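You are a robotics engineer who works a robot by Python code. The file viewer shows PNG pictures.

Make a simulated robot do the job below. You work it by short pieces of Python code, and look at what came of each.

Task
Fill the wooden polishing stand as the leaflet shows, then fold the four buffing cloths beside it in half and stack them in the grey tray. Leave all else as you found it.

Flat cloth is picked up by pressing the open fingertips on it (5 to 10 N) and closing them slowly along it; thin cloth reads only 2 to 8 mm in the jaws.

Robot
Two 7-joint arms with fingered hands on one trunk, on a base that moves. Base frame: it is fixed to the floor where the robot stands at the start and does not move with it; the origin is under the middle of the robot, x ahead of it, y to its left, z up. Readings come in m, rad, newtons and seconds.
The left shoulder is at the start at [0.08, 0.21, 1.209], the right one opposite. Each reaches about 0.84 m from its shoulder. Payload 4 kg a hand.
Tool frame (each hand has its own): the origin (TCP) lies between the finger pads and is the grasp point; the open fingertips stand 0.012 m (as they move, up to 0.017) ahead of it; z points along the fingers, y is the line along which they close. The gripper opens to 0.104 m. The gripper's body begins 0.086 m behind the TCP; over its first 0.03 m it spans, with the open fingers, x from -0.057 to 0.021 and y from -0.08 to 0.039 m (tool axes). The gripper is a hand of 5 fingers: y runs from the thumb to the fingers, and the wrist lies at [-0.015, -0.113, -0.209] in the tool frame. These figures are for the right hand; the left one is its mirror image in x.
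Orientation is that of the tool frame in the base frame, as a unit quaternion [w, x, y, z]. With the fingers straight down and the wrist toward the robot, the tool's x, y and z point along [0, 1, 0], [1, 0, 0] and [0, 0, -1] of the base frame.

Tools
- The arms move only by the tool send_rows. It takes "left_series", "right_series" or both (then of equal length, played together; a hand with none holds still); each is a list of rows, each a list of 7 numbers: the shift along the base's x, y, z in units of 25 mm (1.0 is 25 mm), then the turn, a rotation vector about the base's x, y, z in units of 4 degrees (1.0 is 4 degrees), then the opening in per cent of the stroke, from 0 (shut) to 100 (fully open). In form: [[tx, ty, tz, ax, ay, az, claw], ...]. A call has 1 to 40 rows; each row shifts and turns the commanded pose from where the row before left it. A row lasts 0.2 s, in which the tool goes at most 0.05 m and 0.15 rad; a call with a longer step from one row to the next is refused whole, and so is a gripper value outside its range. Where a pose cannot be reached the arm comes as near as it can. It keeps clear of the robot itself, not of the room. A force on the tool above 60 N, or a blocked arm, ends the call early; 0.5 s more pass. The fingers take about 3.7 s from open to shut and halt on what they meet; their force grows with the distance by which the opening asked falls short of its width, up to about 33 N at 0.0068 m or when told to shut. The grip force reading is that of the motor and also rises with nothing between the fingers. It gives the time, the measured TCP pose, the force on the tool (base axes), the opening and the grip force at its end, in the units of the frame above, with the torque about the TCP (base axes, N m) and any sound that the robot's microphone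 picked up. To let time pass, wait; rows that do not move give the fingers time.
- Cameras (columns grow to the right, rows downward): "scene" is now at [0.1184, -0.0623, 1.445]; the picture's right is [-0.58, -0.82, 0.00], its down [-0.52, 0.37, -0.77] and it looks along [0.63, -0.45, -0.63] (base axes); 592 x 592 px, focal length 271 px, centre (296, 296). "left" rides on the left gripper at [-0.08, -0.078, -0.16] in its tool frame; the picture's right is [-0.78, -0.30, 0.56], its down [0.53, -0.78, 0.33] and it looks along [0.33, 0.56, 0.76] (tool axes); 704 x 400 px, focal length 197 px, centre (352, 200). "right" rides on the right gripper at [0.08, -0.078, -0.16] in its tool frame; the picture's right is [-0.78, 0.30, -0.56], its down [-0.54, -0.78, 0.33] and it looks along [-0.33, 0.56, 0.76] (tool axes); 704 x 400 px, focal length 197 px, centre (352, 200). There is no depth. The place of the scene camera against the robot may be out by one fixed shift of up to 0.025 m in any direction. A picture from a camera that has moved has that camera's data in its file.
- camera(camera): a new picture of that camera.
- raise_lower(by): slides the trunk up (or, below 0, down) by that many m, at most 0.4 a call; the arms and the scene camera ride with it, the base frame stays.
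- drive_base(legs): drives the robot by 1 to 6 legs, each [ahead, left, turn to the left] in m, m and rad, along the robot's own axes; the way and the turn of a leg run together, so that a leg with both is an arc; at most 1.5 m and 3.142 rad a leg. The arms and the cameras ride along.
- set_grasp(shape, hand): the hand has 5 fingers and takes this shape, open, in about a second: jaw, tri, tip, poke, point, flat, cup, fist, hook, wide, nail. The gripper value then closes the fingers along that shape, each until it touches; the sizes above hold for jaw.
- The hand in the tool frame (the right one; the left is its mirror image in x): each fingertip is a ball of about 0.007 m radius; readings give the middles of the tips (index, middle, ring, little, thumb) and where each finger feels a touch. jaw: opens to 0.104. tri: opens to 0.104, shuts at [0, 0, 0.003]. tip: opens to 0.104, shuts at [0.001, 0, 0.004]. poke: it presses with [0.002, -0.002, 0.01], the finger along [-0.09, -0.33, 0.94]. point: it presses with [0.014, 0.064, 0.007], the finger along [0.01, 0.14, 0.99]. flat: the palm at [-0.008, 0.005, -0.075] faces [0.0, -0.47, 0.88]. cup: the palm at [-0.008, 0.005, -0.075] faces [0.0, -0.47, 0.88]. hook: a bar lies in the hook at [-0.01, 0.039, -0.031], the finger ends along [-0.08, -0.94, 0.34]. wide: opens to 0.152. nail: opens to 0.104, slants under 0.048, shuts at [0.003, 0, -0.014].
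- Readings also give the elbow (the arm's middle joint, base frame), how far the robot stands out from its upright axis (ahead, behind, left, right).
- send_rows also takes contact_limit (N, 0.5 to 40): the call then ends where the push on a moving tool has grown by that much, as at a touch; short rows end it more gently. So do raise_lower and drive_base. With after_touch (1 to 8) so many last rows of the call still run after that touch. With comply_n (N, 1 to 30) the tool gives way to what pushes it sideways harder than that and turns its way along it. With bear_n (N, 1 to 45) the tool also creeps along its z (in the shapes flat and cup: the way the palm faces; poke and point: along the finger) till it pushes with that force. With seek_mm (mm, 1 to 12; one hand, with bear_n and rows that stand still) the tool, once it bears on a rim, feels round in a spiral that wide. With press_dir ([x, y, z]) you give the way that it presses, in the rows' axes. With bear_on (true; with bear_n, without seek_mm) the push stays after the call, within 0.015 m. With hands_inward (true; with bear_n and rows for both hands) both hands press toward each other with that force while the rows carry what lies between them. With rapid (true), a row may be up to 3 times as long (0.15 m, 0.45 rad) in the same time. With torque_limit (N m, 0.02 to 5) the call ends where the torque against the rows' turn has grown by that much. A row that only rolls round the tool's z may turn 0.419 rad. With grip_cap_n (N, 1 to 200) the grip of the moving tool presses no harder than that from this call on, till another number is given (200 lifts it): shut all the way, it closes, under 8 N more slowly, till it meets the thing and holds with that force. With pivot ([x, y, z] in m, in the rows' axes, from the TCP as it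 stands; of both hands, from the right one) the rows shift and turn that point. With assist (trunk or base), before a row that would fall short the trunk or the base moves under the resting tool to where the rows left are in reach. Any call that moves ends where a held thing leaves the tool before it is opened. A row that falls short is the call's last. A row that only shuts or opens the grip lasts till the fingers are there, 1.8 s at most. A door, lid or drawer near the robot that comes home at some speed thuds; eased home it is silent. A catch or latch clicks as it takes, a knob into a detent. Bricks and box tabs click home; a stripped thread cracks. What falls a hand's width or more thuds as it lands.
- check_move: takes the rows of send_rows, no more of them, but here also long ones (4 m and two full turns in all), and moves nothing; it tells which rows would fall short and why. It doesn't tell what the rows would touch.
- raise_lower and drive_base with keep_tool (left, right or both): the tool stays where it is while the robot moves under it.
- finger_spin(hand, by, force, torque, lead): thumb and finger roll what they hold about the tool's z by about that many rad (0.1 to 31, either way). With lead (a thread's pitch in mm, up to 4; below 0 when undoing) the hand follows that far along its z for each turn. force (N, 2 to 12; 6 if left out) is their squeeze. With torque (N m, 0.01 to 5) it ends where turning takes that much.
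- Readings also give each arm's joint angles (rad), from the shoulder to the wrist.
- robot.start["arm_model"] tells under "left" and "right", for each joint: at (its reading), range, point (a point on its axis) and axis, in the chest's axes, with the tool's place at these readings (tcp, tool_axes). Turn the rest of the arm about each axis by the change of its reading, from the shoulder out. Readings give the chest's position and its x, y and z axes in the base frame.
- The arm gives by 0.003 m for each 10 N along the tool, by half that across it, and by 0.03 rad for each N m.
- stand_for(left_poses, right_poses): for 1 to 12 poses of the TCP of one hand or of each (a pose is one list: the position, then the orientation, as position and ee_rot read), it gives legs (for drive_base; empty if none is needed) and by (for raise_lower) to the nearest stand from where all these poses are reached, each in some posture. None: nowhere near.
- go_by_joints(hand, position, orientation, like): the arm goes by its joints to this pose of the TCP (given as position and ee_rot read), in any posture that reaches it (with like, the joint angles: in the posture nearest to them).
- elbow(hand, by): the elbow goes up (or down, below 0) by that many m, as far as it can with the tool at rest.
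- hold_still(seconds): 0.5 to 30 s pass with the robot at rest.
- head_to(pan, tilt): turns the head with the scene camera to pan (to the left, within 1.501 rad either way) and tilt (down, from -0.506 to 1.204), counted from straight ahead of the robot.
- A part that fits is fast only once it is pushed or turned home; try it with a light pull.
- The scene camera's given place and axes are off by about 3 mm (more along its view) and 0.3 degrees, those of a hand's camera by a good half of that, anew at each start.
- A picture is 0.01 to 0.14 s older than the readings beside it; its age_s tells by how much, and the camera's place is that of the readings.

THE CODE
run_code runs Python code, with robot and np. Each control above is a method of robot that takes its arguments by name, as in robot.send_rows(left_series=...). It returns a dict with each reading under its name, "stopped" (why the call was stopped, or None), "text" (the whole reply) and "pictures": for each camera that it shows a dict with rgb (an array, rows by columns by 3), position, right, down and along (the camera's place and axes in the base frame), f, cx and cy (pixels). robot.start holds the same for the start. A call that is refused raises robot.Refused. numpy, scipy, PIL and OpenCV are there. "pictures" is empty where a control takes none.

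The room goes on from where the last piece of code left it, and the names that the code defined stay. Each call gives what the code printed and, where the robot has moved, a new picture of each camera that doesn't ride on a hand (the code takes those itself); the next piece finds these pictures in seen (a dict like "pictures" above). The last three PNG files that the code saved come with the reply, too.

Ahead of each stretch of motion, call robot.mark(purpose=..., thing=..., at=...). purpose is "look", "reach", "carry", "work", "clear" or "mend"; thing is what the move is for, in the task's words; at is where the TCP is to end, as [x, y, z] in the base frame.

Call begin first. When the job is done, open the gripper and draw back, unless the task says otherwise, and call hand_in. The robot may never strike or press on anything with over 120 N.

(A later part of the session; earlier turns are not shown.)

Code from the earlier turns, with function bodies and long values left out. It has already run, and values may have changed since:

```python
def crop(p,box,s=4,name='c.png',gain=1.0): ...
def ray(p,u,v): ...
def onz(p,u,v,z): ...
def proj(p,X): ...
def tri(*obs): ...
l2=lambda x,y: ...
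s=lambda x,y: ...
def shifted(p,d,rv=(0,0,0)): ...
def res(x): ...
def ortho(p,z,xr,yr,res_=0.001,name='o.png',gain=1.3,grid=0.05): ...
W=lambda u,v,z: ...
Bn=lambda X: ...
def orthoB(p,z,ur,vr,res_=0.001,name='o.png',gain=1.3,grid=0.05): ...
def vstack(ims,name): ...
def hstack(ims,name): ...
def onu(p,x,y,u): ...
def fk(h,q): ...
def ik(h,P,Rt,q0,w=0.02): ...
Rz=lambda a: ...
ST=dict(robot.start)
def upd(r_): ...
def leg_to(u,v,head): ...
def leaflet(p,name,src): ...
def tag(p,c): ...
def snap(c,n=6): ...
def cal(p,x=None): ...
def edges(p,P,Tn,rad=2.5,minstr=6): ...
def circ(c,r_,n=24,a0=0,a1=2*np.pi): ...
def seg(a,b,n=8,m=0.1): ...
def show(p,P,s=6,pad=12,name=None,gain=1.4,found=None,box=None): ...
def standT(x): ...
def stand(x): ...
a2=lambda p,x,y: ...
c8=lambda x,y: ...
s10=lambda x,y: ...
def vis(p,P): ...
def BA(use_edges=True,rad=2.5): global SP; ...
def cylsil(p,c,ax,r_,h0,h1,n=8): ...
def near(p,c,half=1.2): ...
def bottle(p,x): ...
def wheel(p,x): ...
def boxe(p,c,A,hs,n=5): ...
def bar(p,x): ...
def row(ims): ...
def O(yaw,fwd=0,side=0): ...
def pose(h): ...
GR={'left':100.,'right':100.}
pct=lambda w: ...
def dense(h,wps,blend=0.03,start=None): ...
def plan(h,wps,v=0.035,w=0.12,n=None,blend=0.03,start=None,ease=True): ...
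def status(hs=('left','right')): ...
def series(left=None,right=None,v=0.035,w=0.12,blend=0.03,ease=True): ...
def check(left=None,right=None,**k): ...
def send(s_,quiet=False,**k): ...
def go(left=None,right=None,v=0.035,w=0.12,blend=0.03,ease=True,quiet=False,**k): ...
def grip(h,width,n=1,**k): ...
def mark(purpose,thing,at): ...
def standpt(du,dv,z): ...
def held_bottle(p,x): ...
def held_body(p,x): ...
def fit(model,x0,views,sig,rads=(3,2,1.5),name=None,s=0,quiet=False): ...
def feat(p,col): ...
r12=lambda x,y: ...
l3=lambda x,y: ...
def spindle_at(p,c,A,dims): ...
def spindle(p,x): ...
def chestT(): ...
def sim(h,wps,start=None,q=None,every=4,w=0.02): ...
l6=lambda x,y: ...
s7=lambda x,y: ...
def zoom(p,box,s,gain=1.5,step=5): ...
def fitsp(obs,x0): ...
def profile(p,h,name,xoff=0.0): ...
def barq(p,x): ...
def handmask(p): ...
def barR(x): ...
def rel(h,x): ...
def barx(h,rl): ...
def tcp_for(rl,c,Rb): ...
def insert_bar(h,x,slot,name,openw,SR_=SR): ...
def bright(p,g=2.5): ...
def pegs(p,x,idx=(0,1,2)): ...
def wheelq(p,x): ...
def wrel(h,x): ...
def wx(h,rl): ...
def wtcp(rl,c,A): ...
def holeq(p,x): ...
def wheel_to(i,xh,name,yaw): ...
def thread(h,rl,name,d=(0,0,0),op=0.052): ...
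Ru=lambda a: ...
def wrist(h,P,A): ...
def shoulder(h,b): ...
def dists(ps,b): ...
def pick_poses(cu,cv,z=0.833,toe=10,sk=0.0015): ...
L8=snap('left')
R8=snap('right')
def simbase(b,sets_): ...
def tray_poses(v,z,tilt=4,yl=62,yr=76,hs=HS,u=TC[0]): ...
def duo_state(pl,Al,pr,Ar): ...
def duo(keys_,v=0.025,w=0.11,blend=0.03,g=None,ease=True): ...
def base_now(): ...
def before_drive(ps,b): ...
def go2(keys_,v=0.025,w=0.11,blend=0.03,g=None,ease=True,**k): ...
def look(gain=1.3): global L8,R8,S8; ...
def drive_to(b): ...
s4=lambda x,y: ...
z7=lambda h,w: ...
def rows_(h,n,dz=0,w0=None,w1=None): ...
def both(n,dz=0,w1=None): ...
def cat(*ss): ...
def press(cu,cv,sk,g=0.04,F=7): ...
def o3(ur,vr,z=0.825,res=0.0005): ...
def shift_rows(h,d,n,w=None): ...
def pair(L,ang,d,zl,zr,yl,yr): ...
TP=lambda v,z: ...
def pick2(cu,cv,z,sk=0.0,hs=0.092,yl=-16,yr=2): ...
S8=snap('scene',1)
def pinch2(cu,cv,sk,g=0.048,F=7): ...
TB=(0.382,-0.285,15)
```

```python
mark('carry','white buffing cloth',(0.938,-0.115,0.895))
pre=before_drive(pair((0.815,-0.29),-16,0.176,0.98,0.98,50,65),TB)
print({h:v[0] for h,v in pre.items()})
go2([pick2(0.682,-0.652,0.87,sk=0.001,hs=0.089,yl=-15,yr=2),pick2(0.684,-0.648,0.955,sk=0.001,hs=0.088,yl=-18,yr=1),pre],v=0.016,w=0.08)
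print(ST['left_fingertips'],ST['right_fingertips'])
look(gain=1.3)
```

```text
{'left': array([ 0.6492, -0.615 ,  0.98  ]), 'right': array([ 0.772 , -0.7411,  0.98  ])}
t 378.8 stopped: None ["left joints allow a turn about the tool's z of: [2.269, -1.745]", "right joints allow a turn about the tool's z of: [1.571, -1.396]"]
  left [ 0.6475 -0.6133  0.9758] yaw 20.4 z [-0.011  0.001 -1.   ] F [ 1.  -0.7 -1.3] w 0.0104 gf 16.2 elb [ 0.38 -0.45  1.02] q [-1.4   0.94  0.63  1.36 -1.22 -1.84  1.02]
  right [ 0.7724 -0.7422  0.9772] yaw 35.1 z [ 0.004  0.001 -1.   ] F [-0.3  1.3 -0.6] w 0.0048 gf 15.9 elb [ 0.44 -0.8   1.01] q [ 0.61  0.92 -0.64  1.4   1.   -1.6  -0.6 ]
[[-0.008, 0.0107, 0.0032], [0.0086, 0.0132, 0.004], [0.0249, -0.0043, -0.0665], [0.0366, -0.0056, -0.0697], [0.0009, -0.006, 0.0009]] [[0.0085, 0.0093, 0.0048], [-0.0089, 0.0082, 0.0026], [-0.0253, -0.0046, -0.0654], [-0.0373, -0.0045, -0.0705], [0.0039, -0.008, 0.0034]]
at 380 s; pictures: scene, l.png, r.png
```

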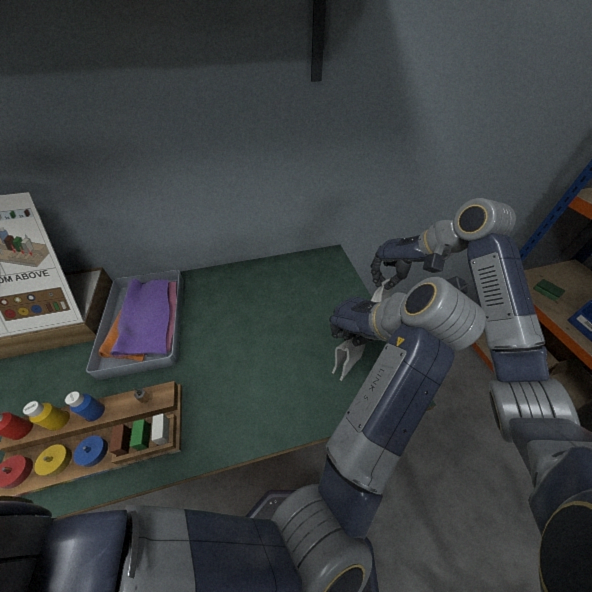

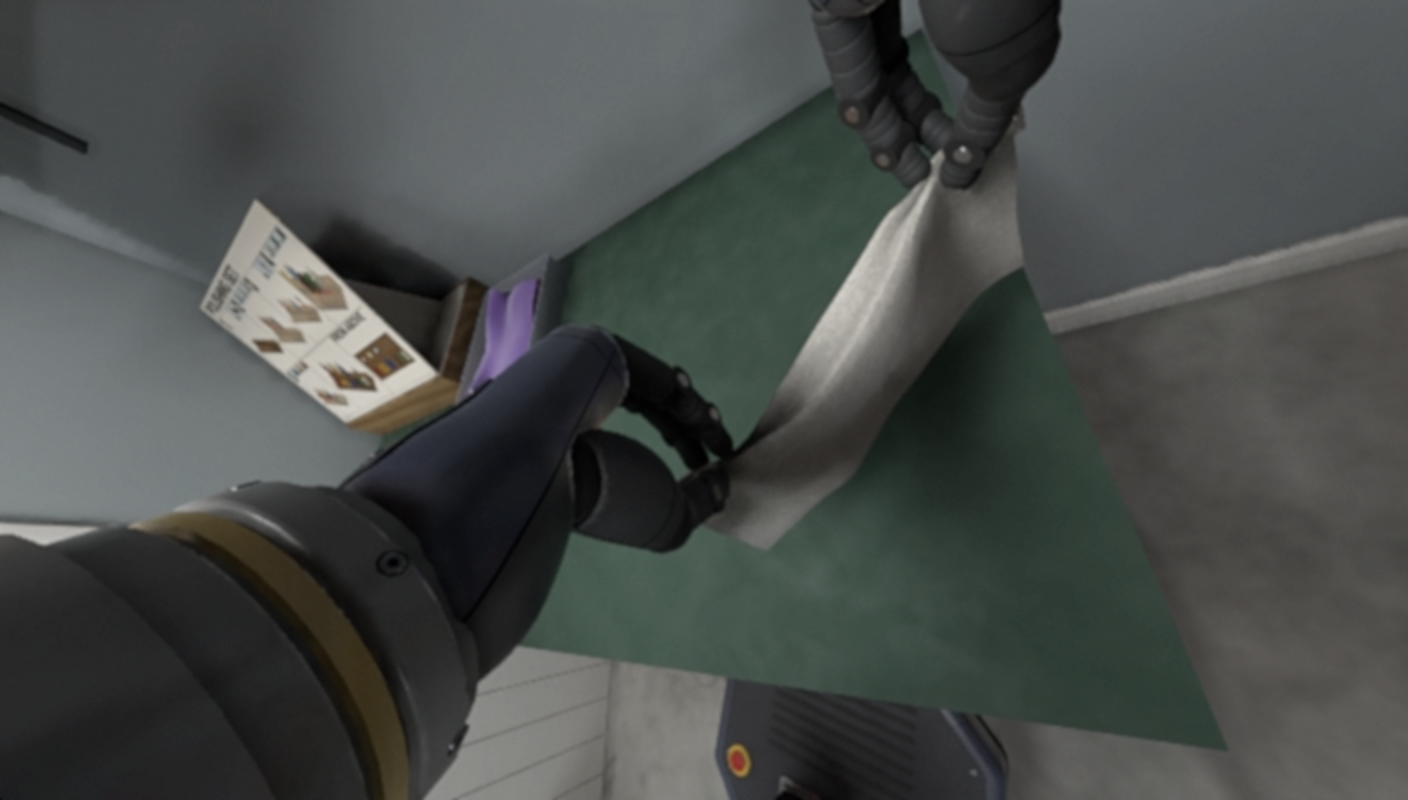

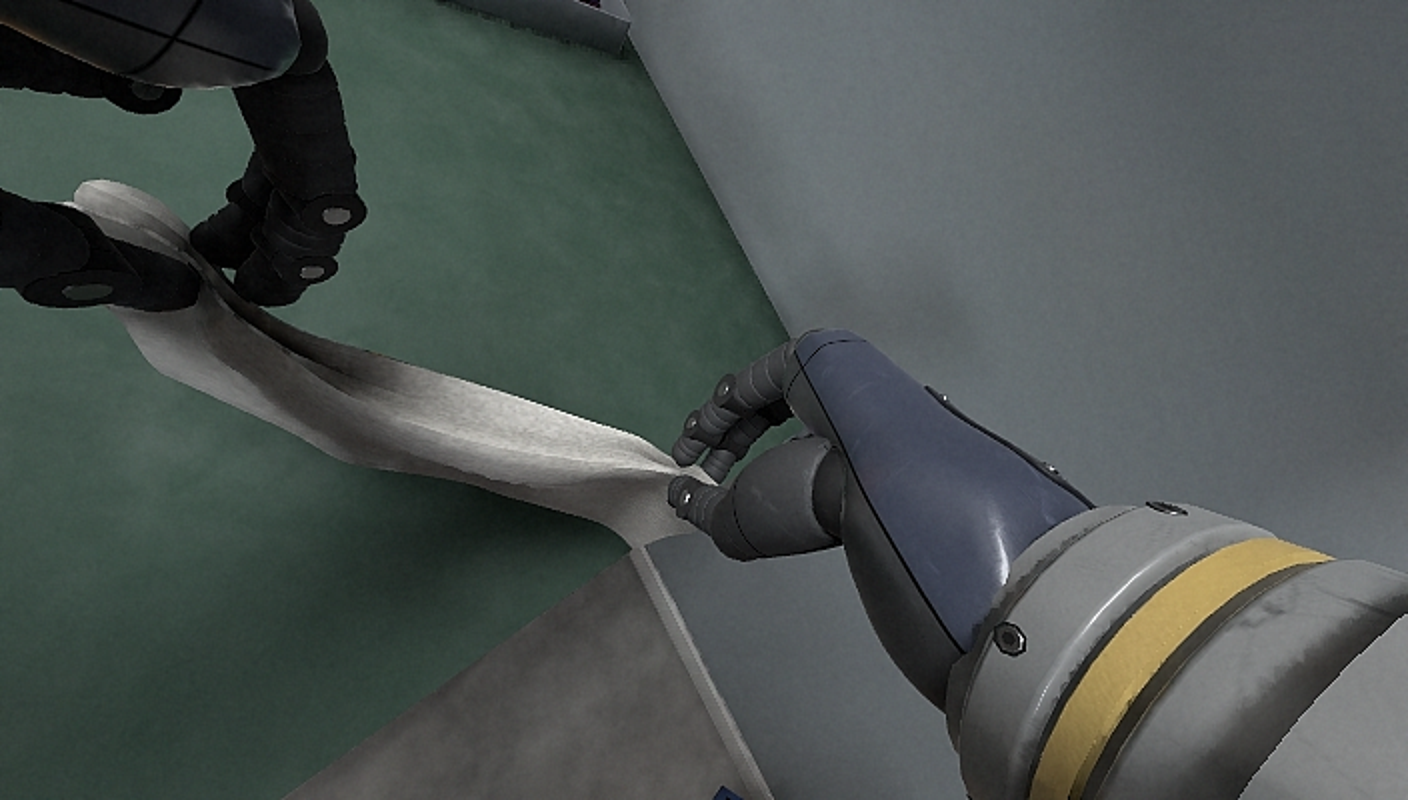

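```python
drive_to(TB)
print(ST['left_fingertips'],ST['right_fingertips'])
look(gain=1.3)
crop(S8,(230,230,470,410),5,'c3.png',gain=1.6)
```

```text
t 382.4 stopped: None []
  left [ 0.8128 -0.2882  0.9754] yaw 50.2 z [-0.011 -0.006 -1.   ] F [ 2.2 -1.2 -0.6] w 0.0078 gf 16.1 elb [ 0.49 -0.28  1.02] q [-1.4   0.94  0.63  1.35 -1.22 -1.84  1.02]
  right [ 0.9846 -0.3378  0.9777] yaw 65.0 z [ 0.002 -0.    -1.   ] F [-1.   0.4 -1.5] w 0.0044 gf 15.7 elb [ 0.73 -0.56  1.02] q [ 0.61  0.92 -0.64  1.4   1.   -1.6  -0.6 ]
base [ 0.384 -0.283 14.951]
[[-0.0078, 0.0108, 0.0029], [0.0085, 0.0131, 0.0043], [0.0249, -0.0043, -0.0665], [0.0366, -0.0056, -0.0697], [0.0034, -0.006, 0.0011]] [[0.009, 0.0101, 0.0039], [-0.0089, 0.0082, 0.0026], [-0.0253, -0.0046, -0.0654], [-0.0373, -0.0045, -0.0705], [0.0052, -0.0084, 0.003]]
at 384 s; pictures: scene, l.png, r.png, c3.png
```

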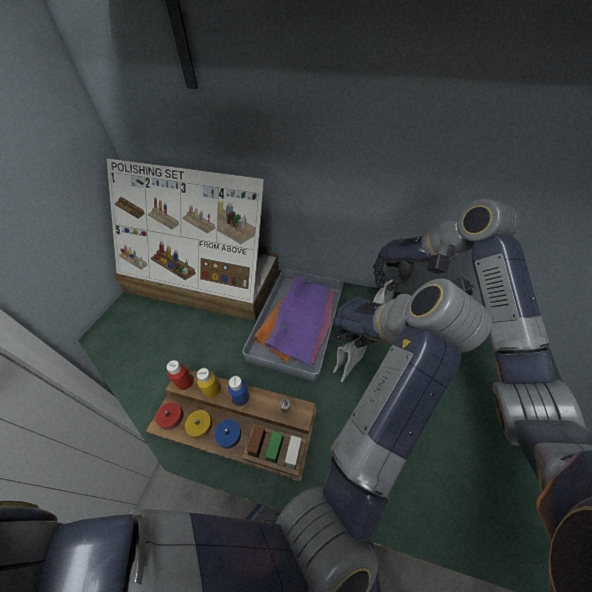

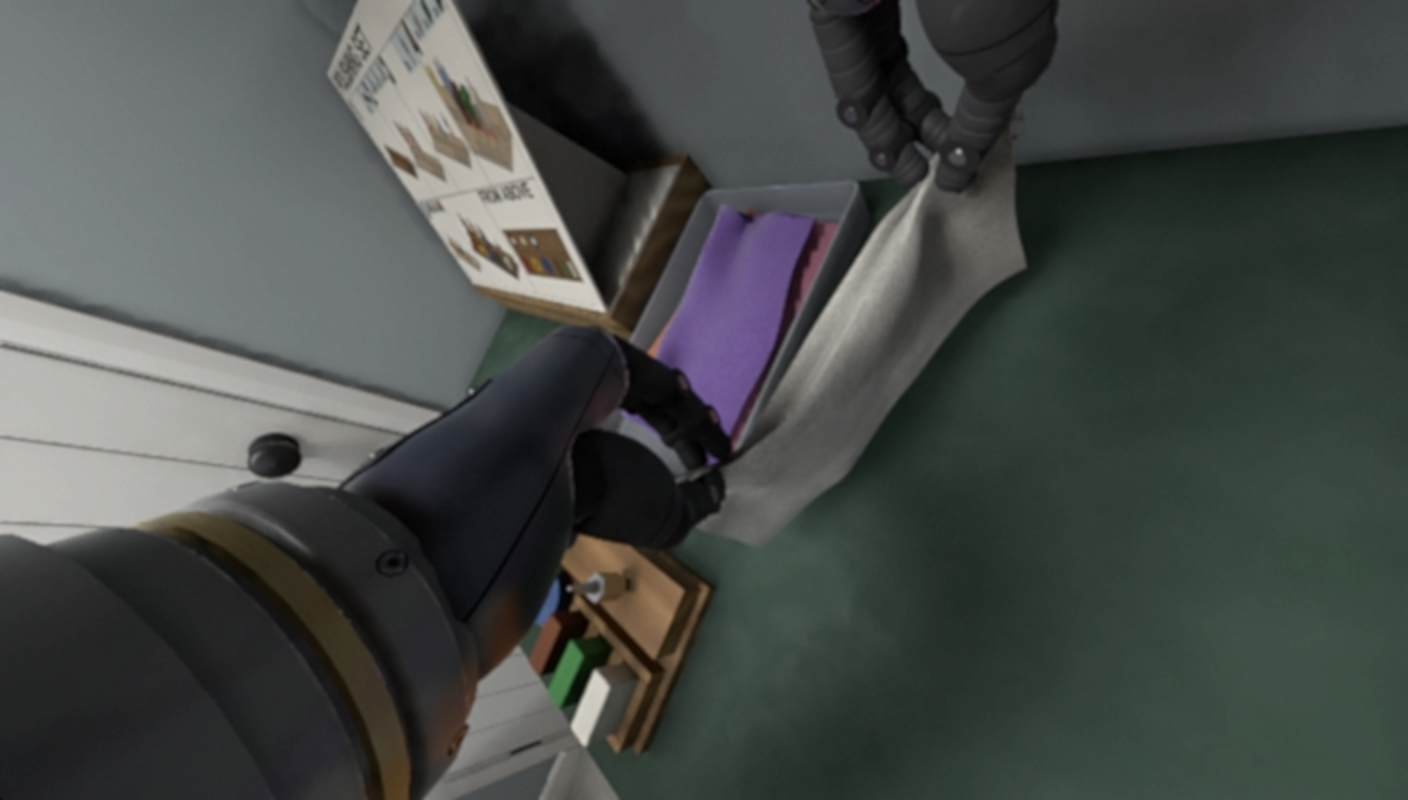

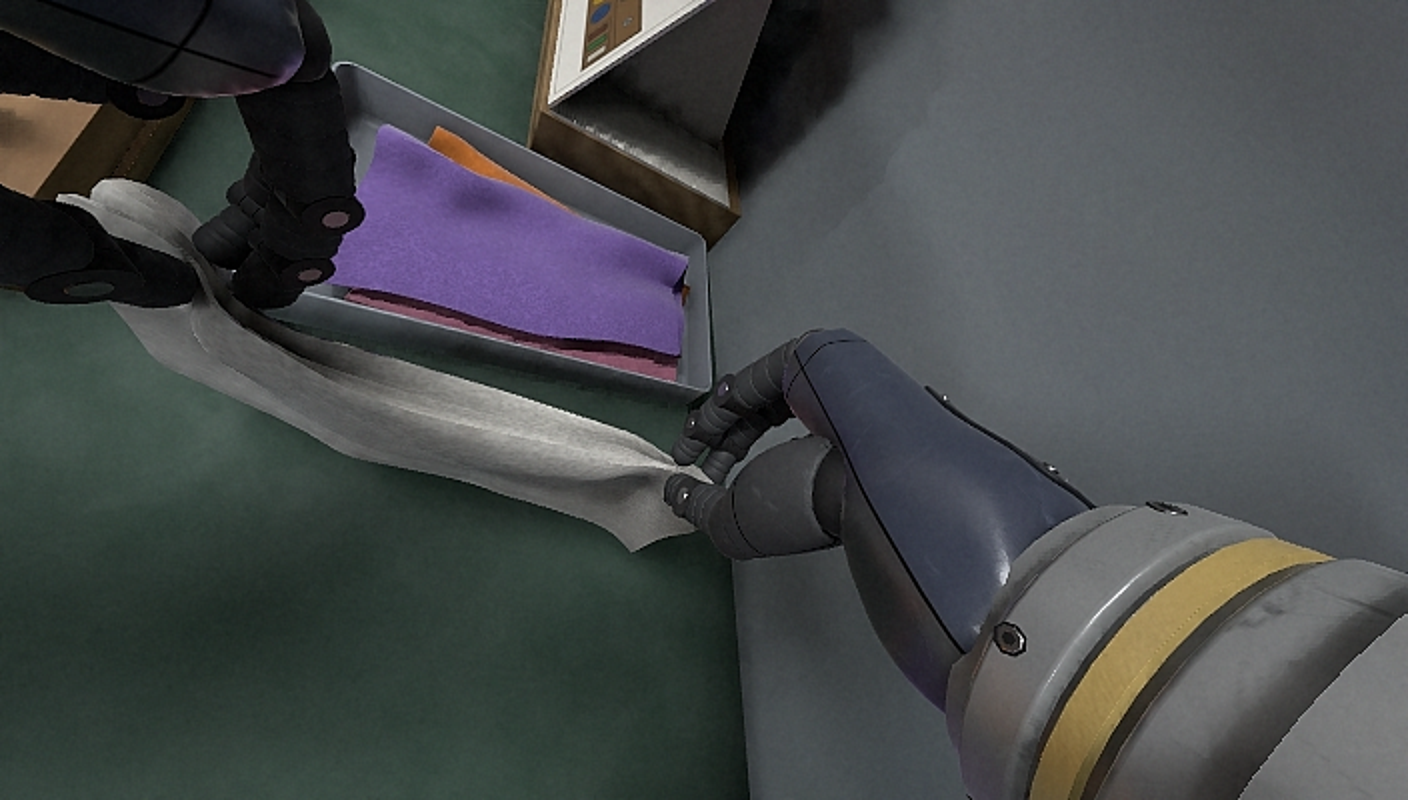

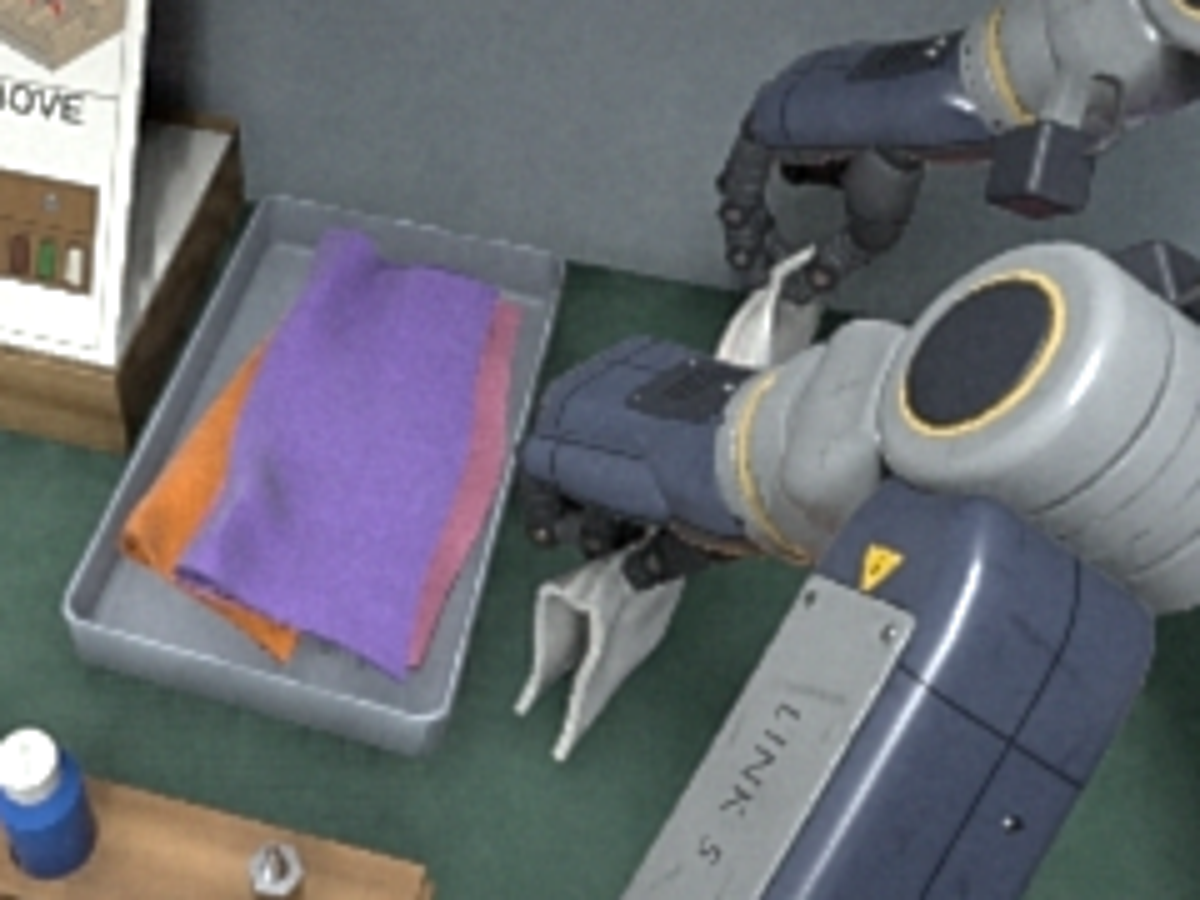

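```python
for l,r_ in (((815,219),(679,354)),((724,206),(686,256)),((1026,266),(633,552))):
    P,e=tri(a2(L8,*l),a2(R8,*r_));print(Bn(P),e)
go2([TP(-0.285,0.952),TP(-0.205,0.943),TP(-0.15,0.921),TP(-0.115,0.895)],v=0.014,w=0.07)
look(gain=1.2)
o3((0.76,1.11),(-0.27,-0.02),z=0.868,res=0.0004)
```

```text
[ 1.061  -0.1925  0.8443] [[-0.8, 0.1], [0.1, 0.8]]
[ 1.0441 -0.1163  0.8904] [[-1.5, -0.2], [-0.1, 1.7]]
[ 0.9977 -0.3709  0.8752] [[0.8, -0.3], [-0.3, -0.4]]
t 388.4 stopped: None ["left joints allow a turn about the tool's z of: [4.538, -1.92]", "right joints allow a turn about the tool's z of: [1.047, -0.349]"]
  left [ 0.8503 -0.1123  0.8951] yaw 62.0 z [ 0.001  0.07  -0.998] F [ 0.2 -0.6  0.4] w 0.0077 gf 15.9 elb [ 0.51 -0.21  0.97] q [-1.15  0.7   0.75  1.45 -1.14 -1.63  0.99]
  right [ 1.0259 -0.1181  0.895 ] yaw 75.9 z [ 0.004  0.07  -0.998] F [-0.5 -0.9 -0.5] w 0.0044 gf 16.1 elb [ 0.77 -0.42  1.05] q [ 0.04  1.09 -0.61  0.67  1.05 -1.14 -0.82]
at 388 s; pictures: scene, l.png, r.png, o3.png
```

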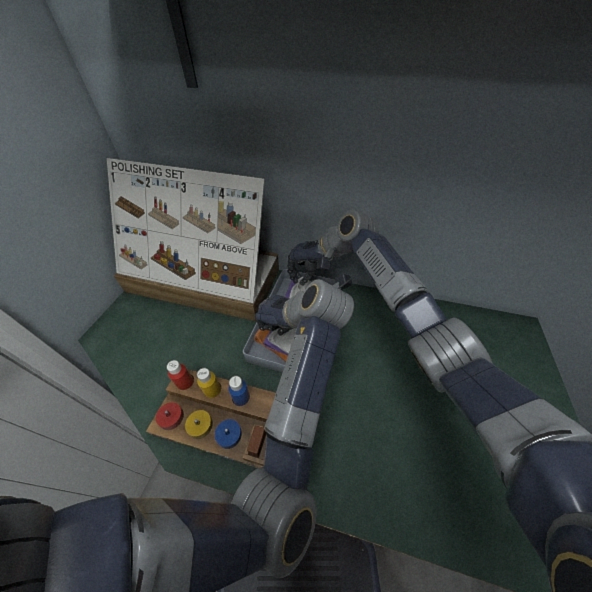

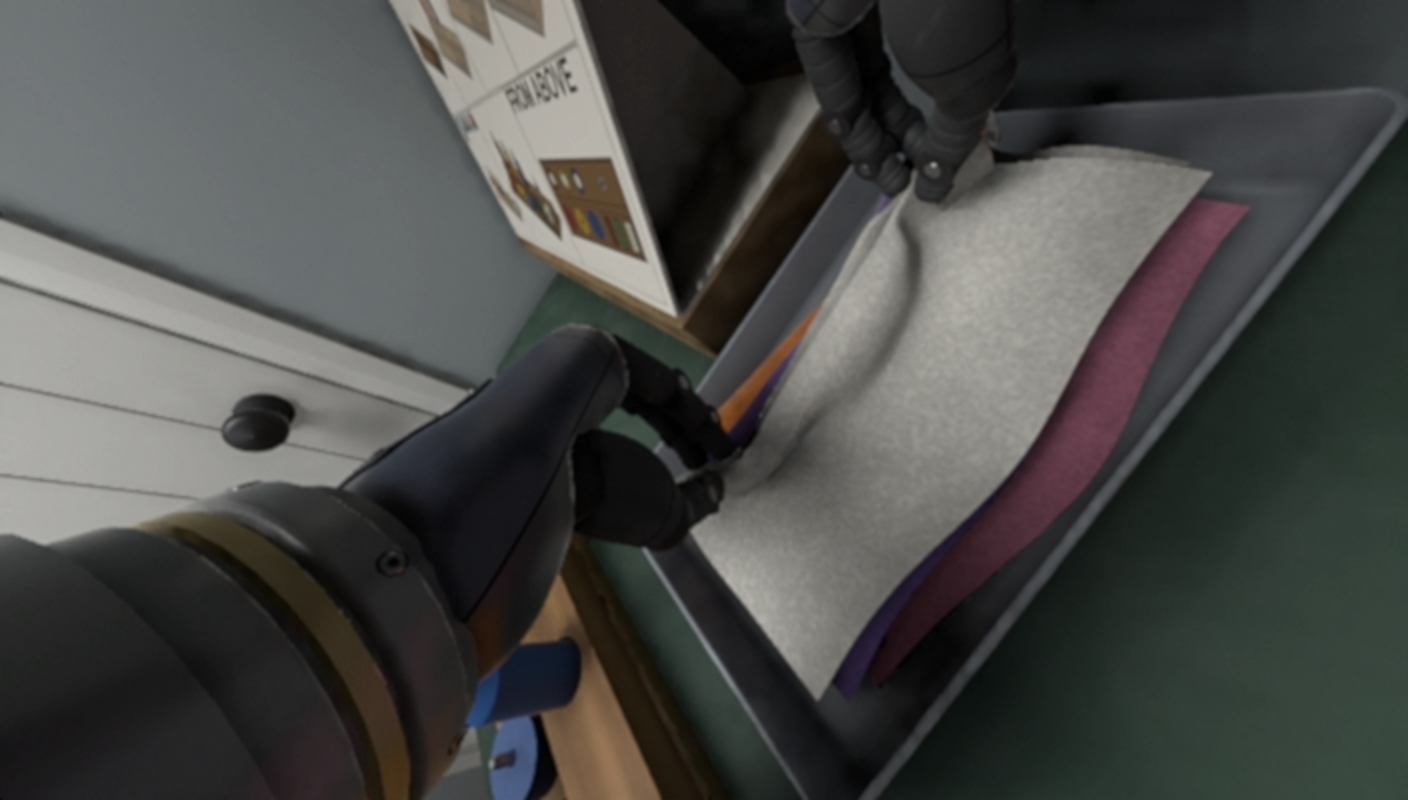

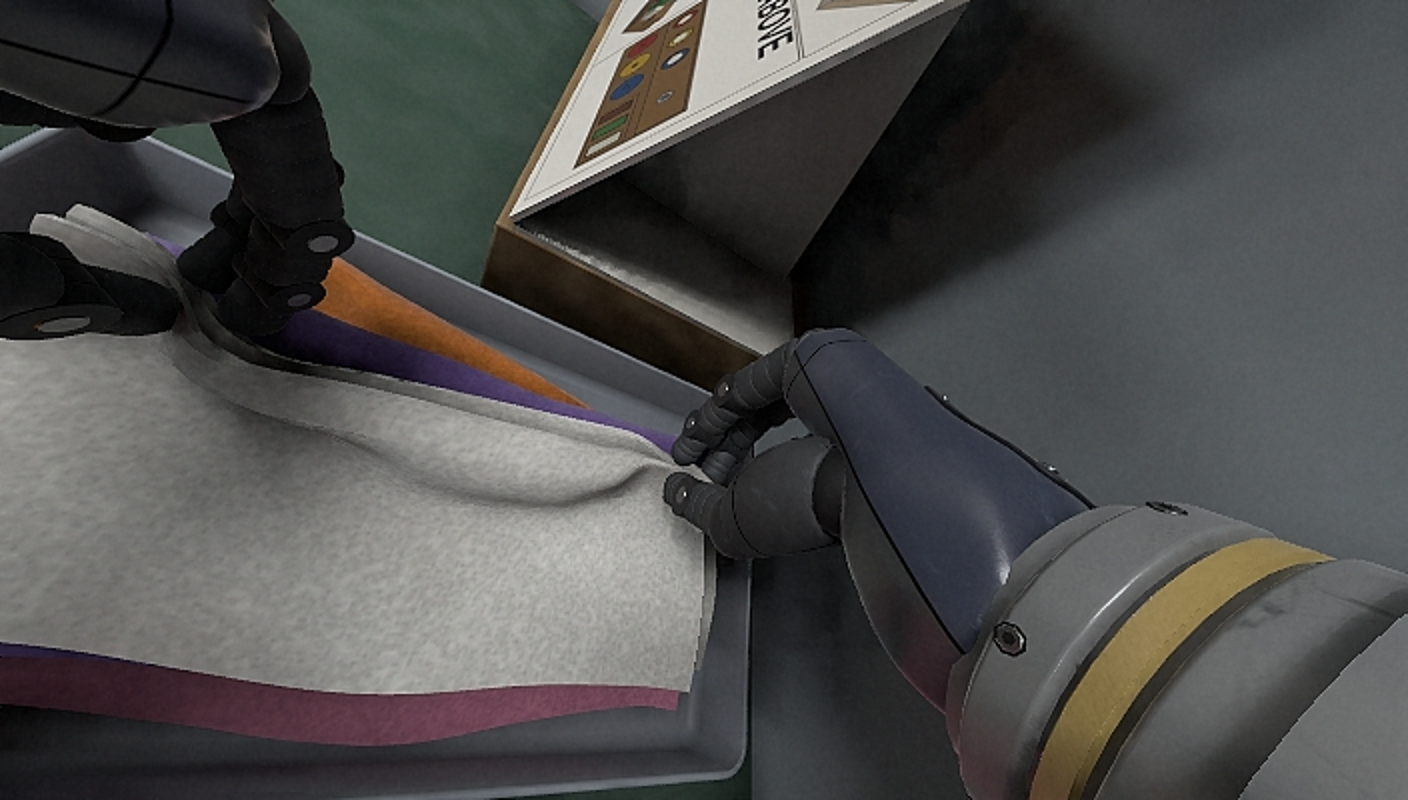

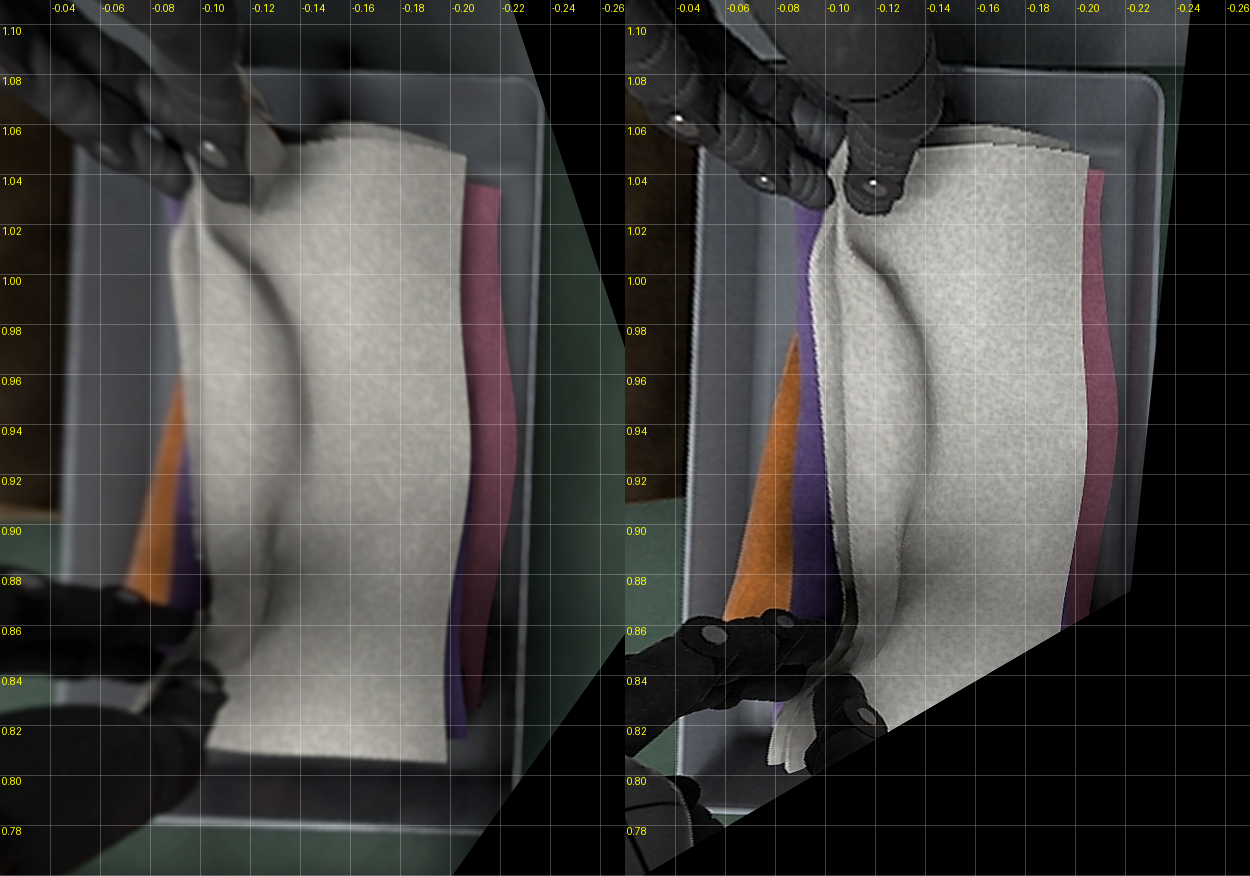

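```python
mark('clear','white buffing cloth',(0.90,-0.18,0.98))
r=send({'left_series':z7('left',0.034)*1,'right_series':z7('right',0.034)*1})
GR['left']=GR['right']=pct(0.034)
go2([TP(-0.114,0.93),tray_poses(-0.17,0.98,u=0.905)],v=0.018)
look(gain=1.2)
o3((0.76,1.11),(-0.27,-0.02),z=0.87,res=0.0004)
```

```text
t 389.5 stopped: None ['left_mean force: [-0.14, -0.29, 0.47]', 'right_mean force: [-0.3, -0.53, -0.51]', "left joints allow a turn about the tool's z of: [4.538, -1.92]", "right joints allow a turn about the tool's z of: [1.047, -0.349]"]
  left [ 0.8502 -0.1124  0.8953] yaw 62.1 z [ 0.     0.07  -0.998] F [-0.2 -0.3  0.4] w 0.0347 gf 0.1 elb [ 0.51 -0.21  0.97] q [-1.15  0.7   0.75  1.45 -1.14 -1.63  0.99]
  right [ 1.0259 -0.118   0.8948] yaw 75.9 z [ 0.004  0.07  -0.998] F [ 0.1 -0.5 -0.5] w 0.0342 gf 0.0 elb [ 0.77 -0.42  1.05] q [ 0.04  1.09 -0.61  0.67  1.05 -1.14 -0.82]
t 391.8 stopped: None ["left joints allow a turn about the tool's z of: [1.92, -1.92]", "right joints allow a turn about the tool's z of: [1.571, -0.873]"]
  left [ 0.8126 -0.1669  0.9797] yaw 62.1 z [-0.001  0.074 -0.997] F [ 0.6 -0.5  0.6] w 0.0343 gf 0.1 elb [ 0.5  -0.26  1.  ] q [-1.31  0.86  0.73  1.55 -1.34 -1.82  0.9 ]
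  right [ 0.9969 -0.1736  0.9806] yaw 75.9 z [-0.004  0.072 -0.997] F [-0.4  0.9 -1.4] w 0.0342 gf 0.1 elb [ 0.77 -0.47  1.05] q [ 0.23  1.07 -0.64  1.06  1.05 -1.4  -0.63]
at 392 s; pictures: scene, l.png, r.png, o3.png
```

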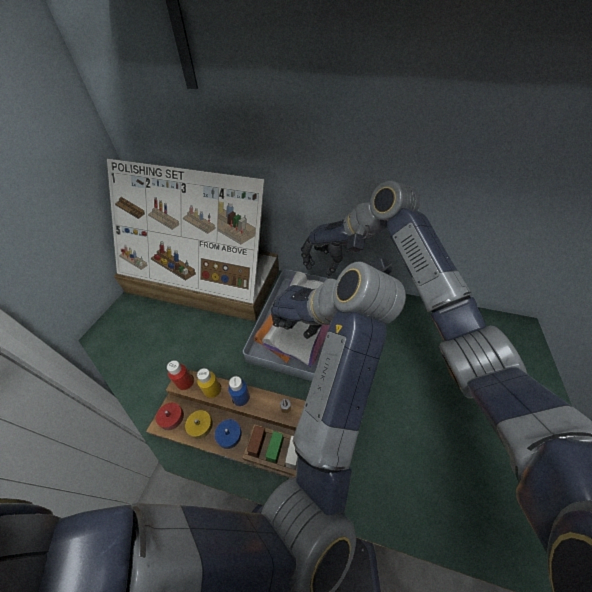

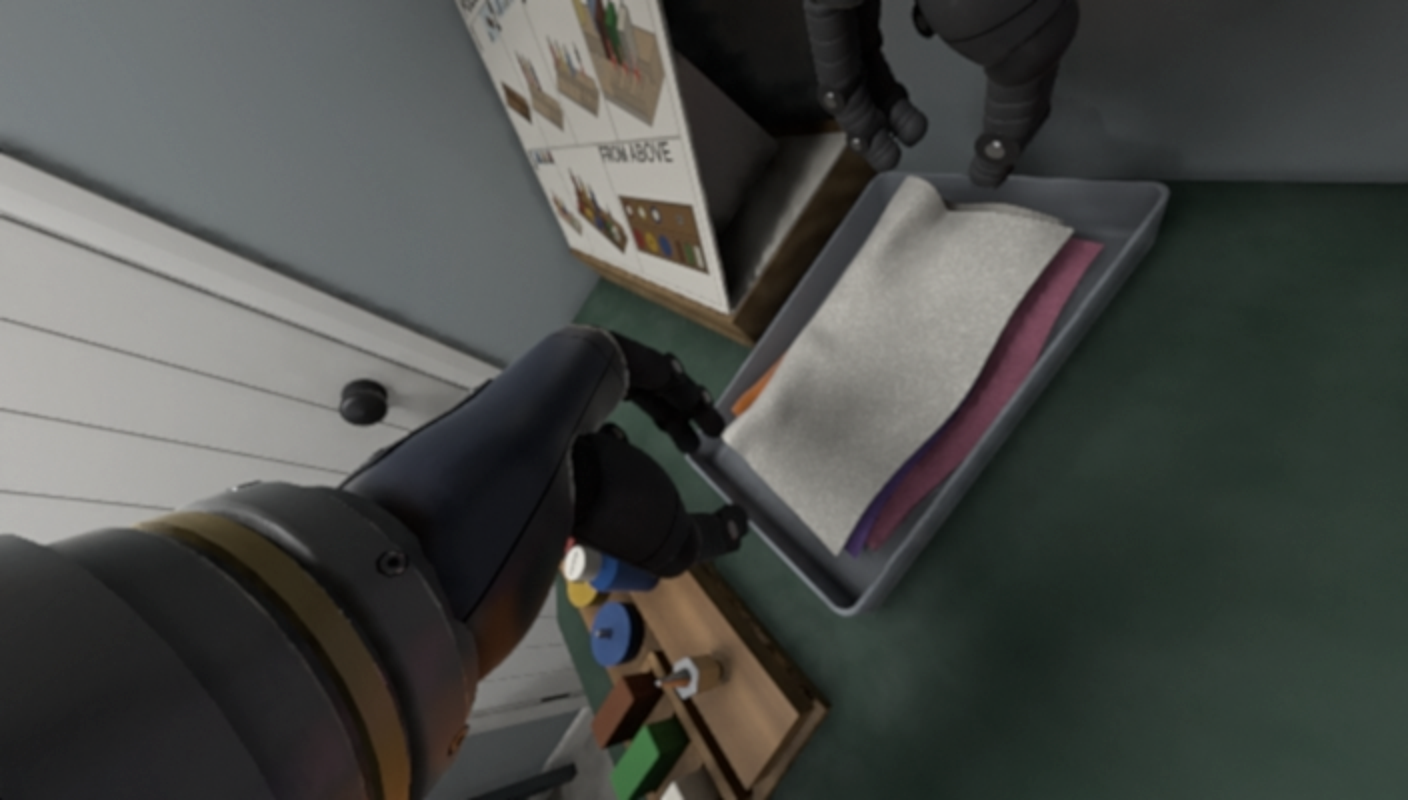

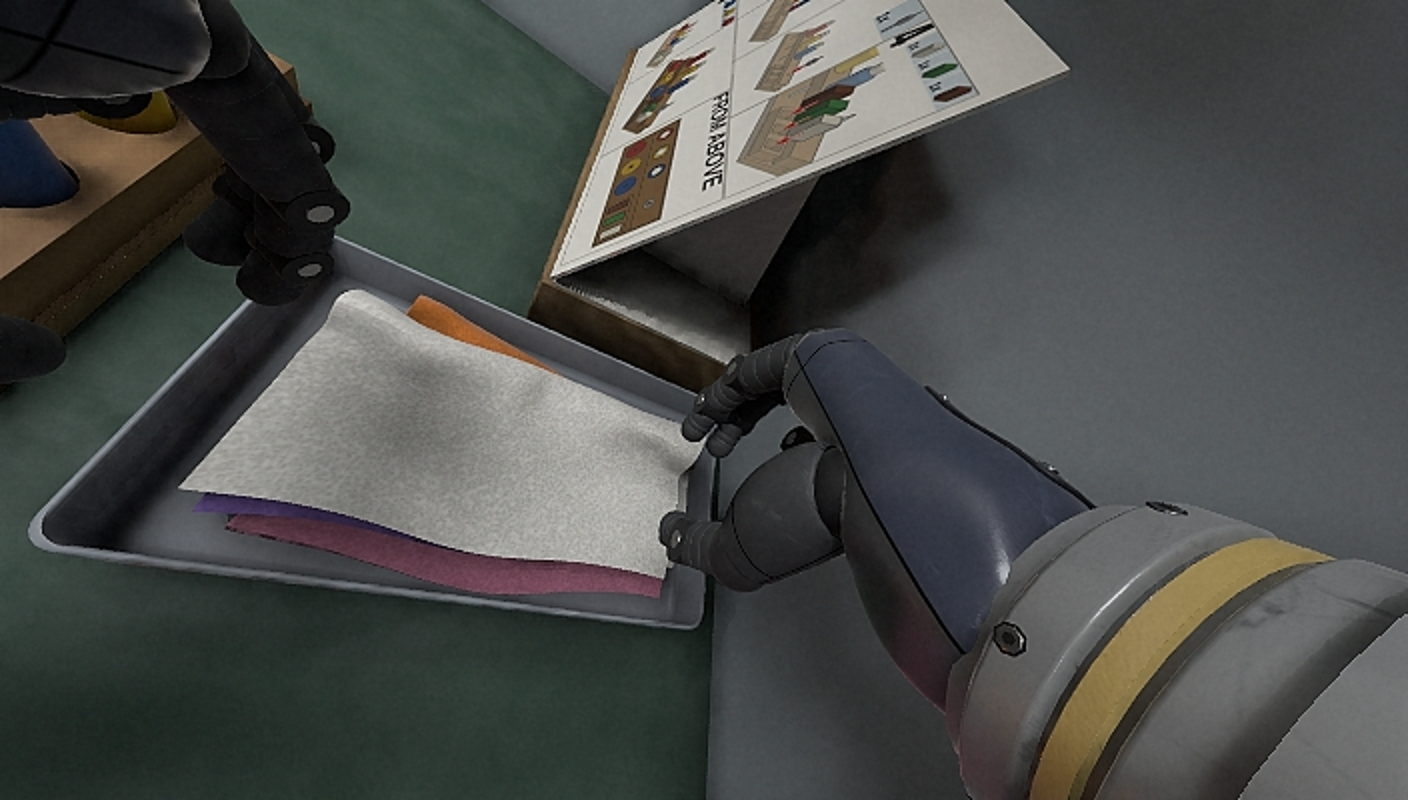

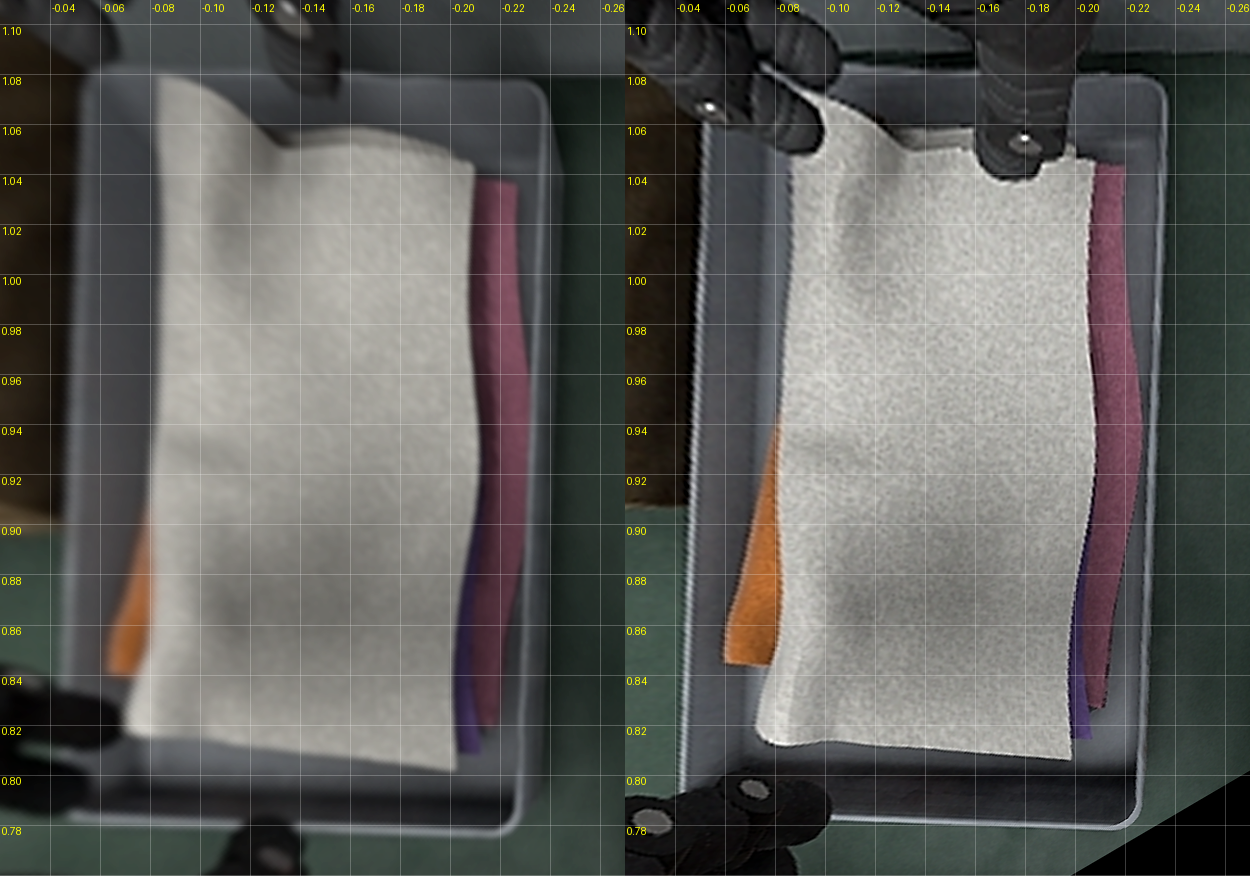

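```python
mark('clear','buffing cloths',(0.73,-0.37,1.02))
kw=dict(left=[((0.73,-0.36,1.01),O(35),0.104)],right=[((0.93,-0.40,1.02),O(55),0.07),((0.80,-0.62,1.01),O(30),0.104)])
go2([{'left':(np.array([0.73,-0.36,1.01]),O(35)),'right':(np.array([0.86,-0.58,1.01]),O(40))}],g=0.104,v=0.03,w=0.11)
look(gain=1.3)
Sa=snap('scene',4)
crop(Sa,(130,250,360,490),5,'c1.png',gain=1.6)
crop(Sa,(235,260,350,385),9,'c2.png',gain=1.5)
```

```text
t 395.6 stopped: None ["left joints allow a turn about the tool's z of: [1.92, 0.0]", "right joints allow a turn about the tool's z of: [2.443, -2.269]"]
  left [ 0.7302 -0.3603  1.0109] yaw 34.5 z [-0.001 -0.004 -1.   ] F [ 0.4 -1.1  0.4] w 0.1017 gf 0.0 elb [ 0.42 -0.3   1.03] q [-1.71  0.98  0.68  1.5  -1.32 -1.86  0.87]
  right [ 0.8602 -0.5795  1.0092] yaw 39.9 z [ 0.001  0.002 -1.   ] F [-0.2  1.6  0.1] w 0.0988 gf 0.1 elb [ 0.57 -0.68  1.  ] q [ 1.5   0.87 -0.8   1.84  1.25 -1.78 -0.49]
at 396 s; pictures: scene, r.png, c1.png, c2.png
```

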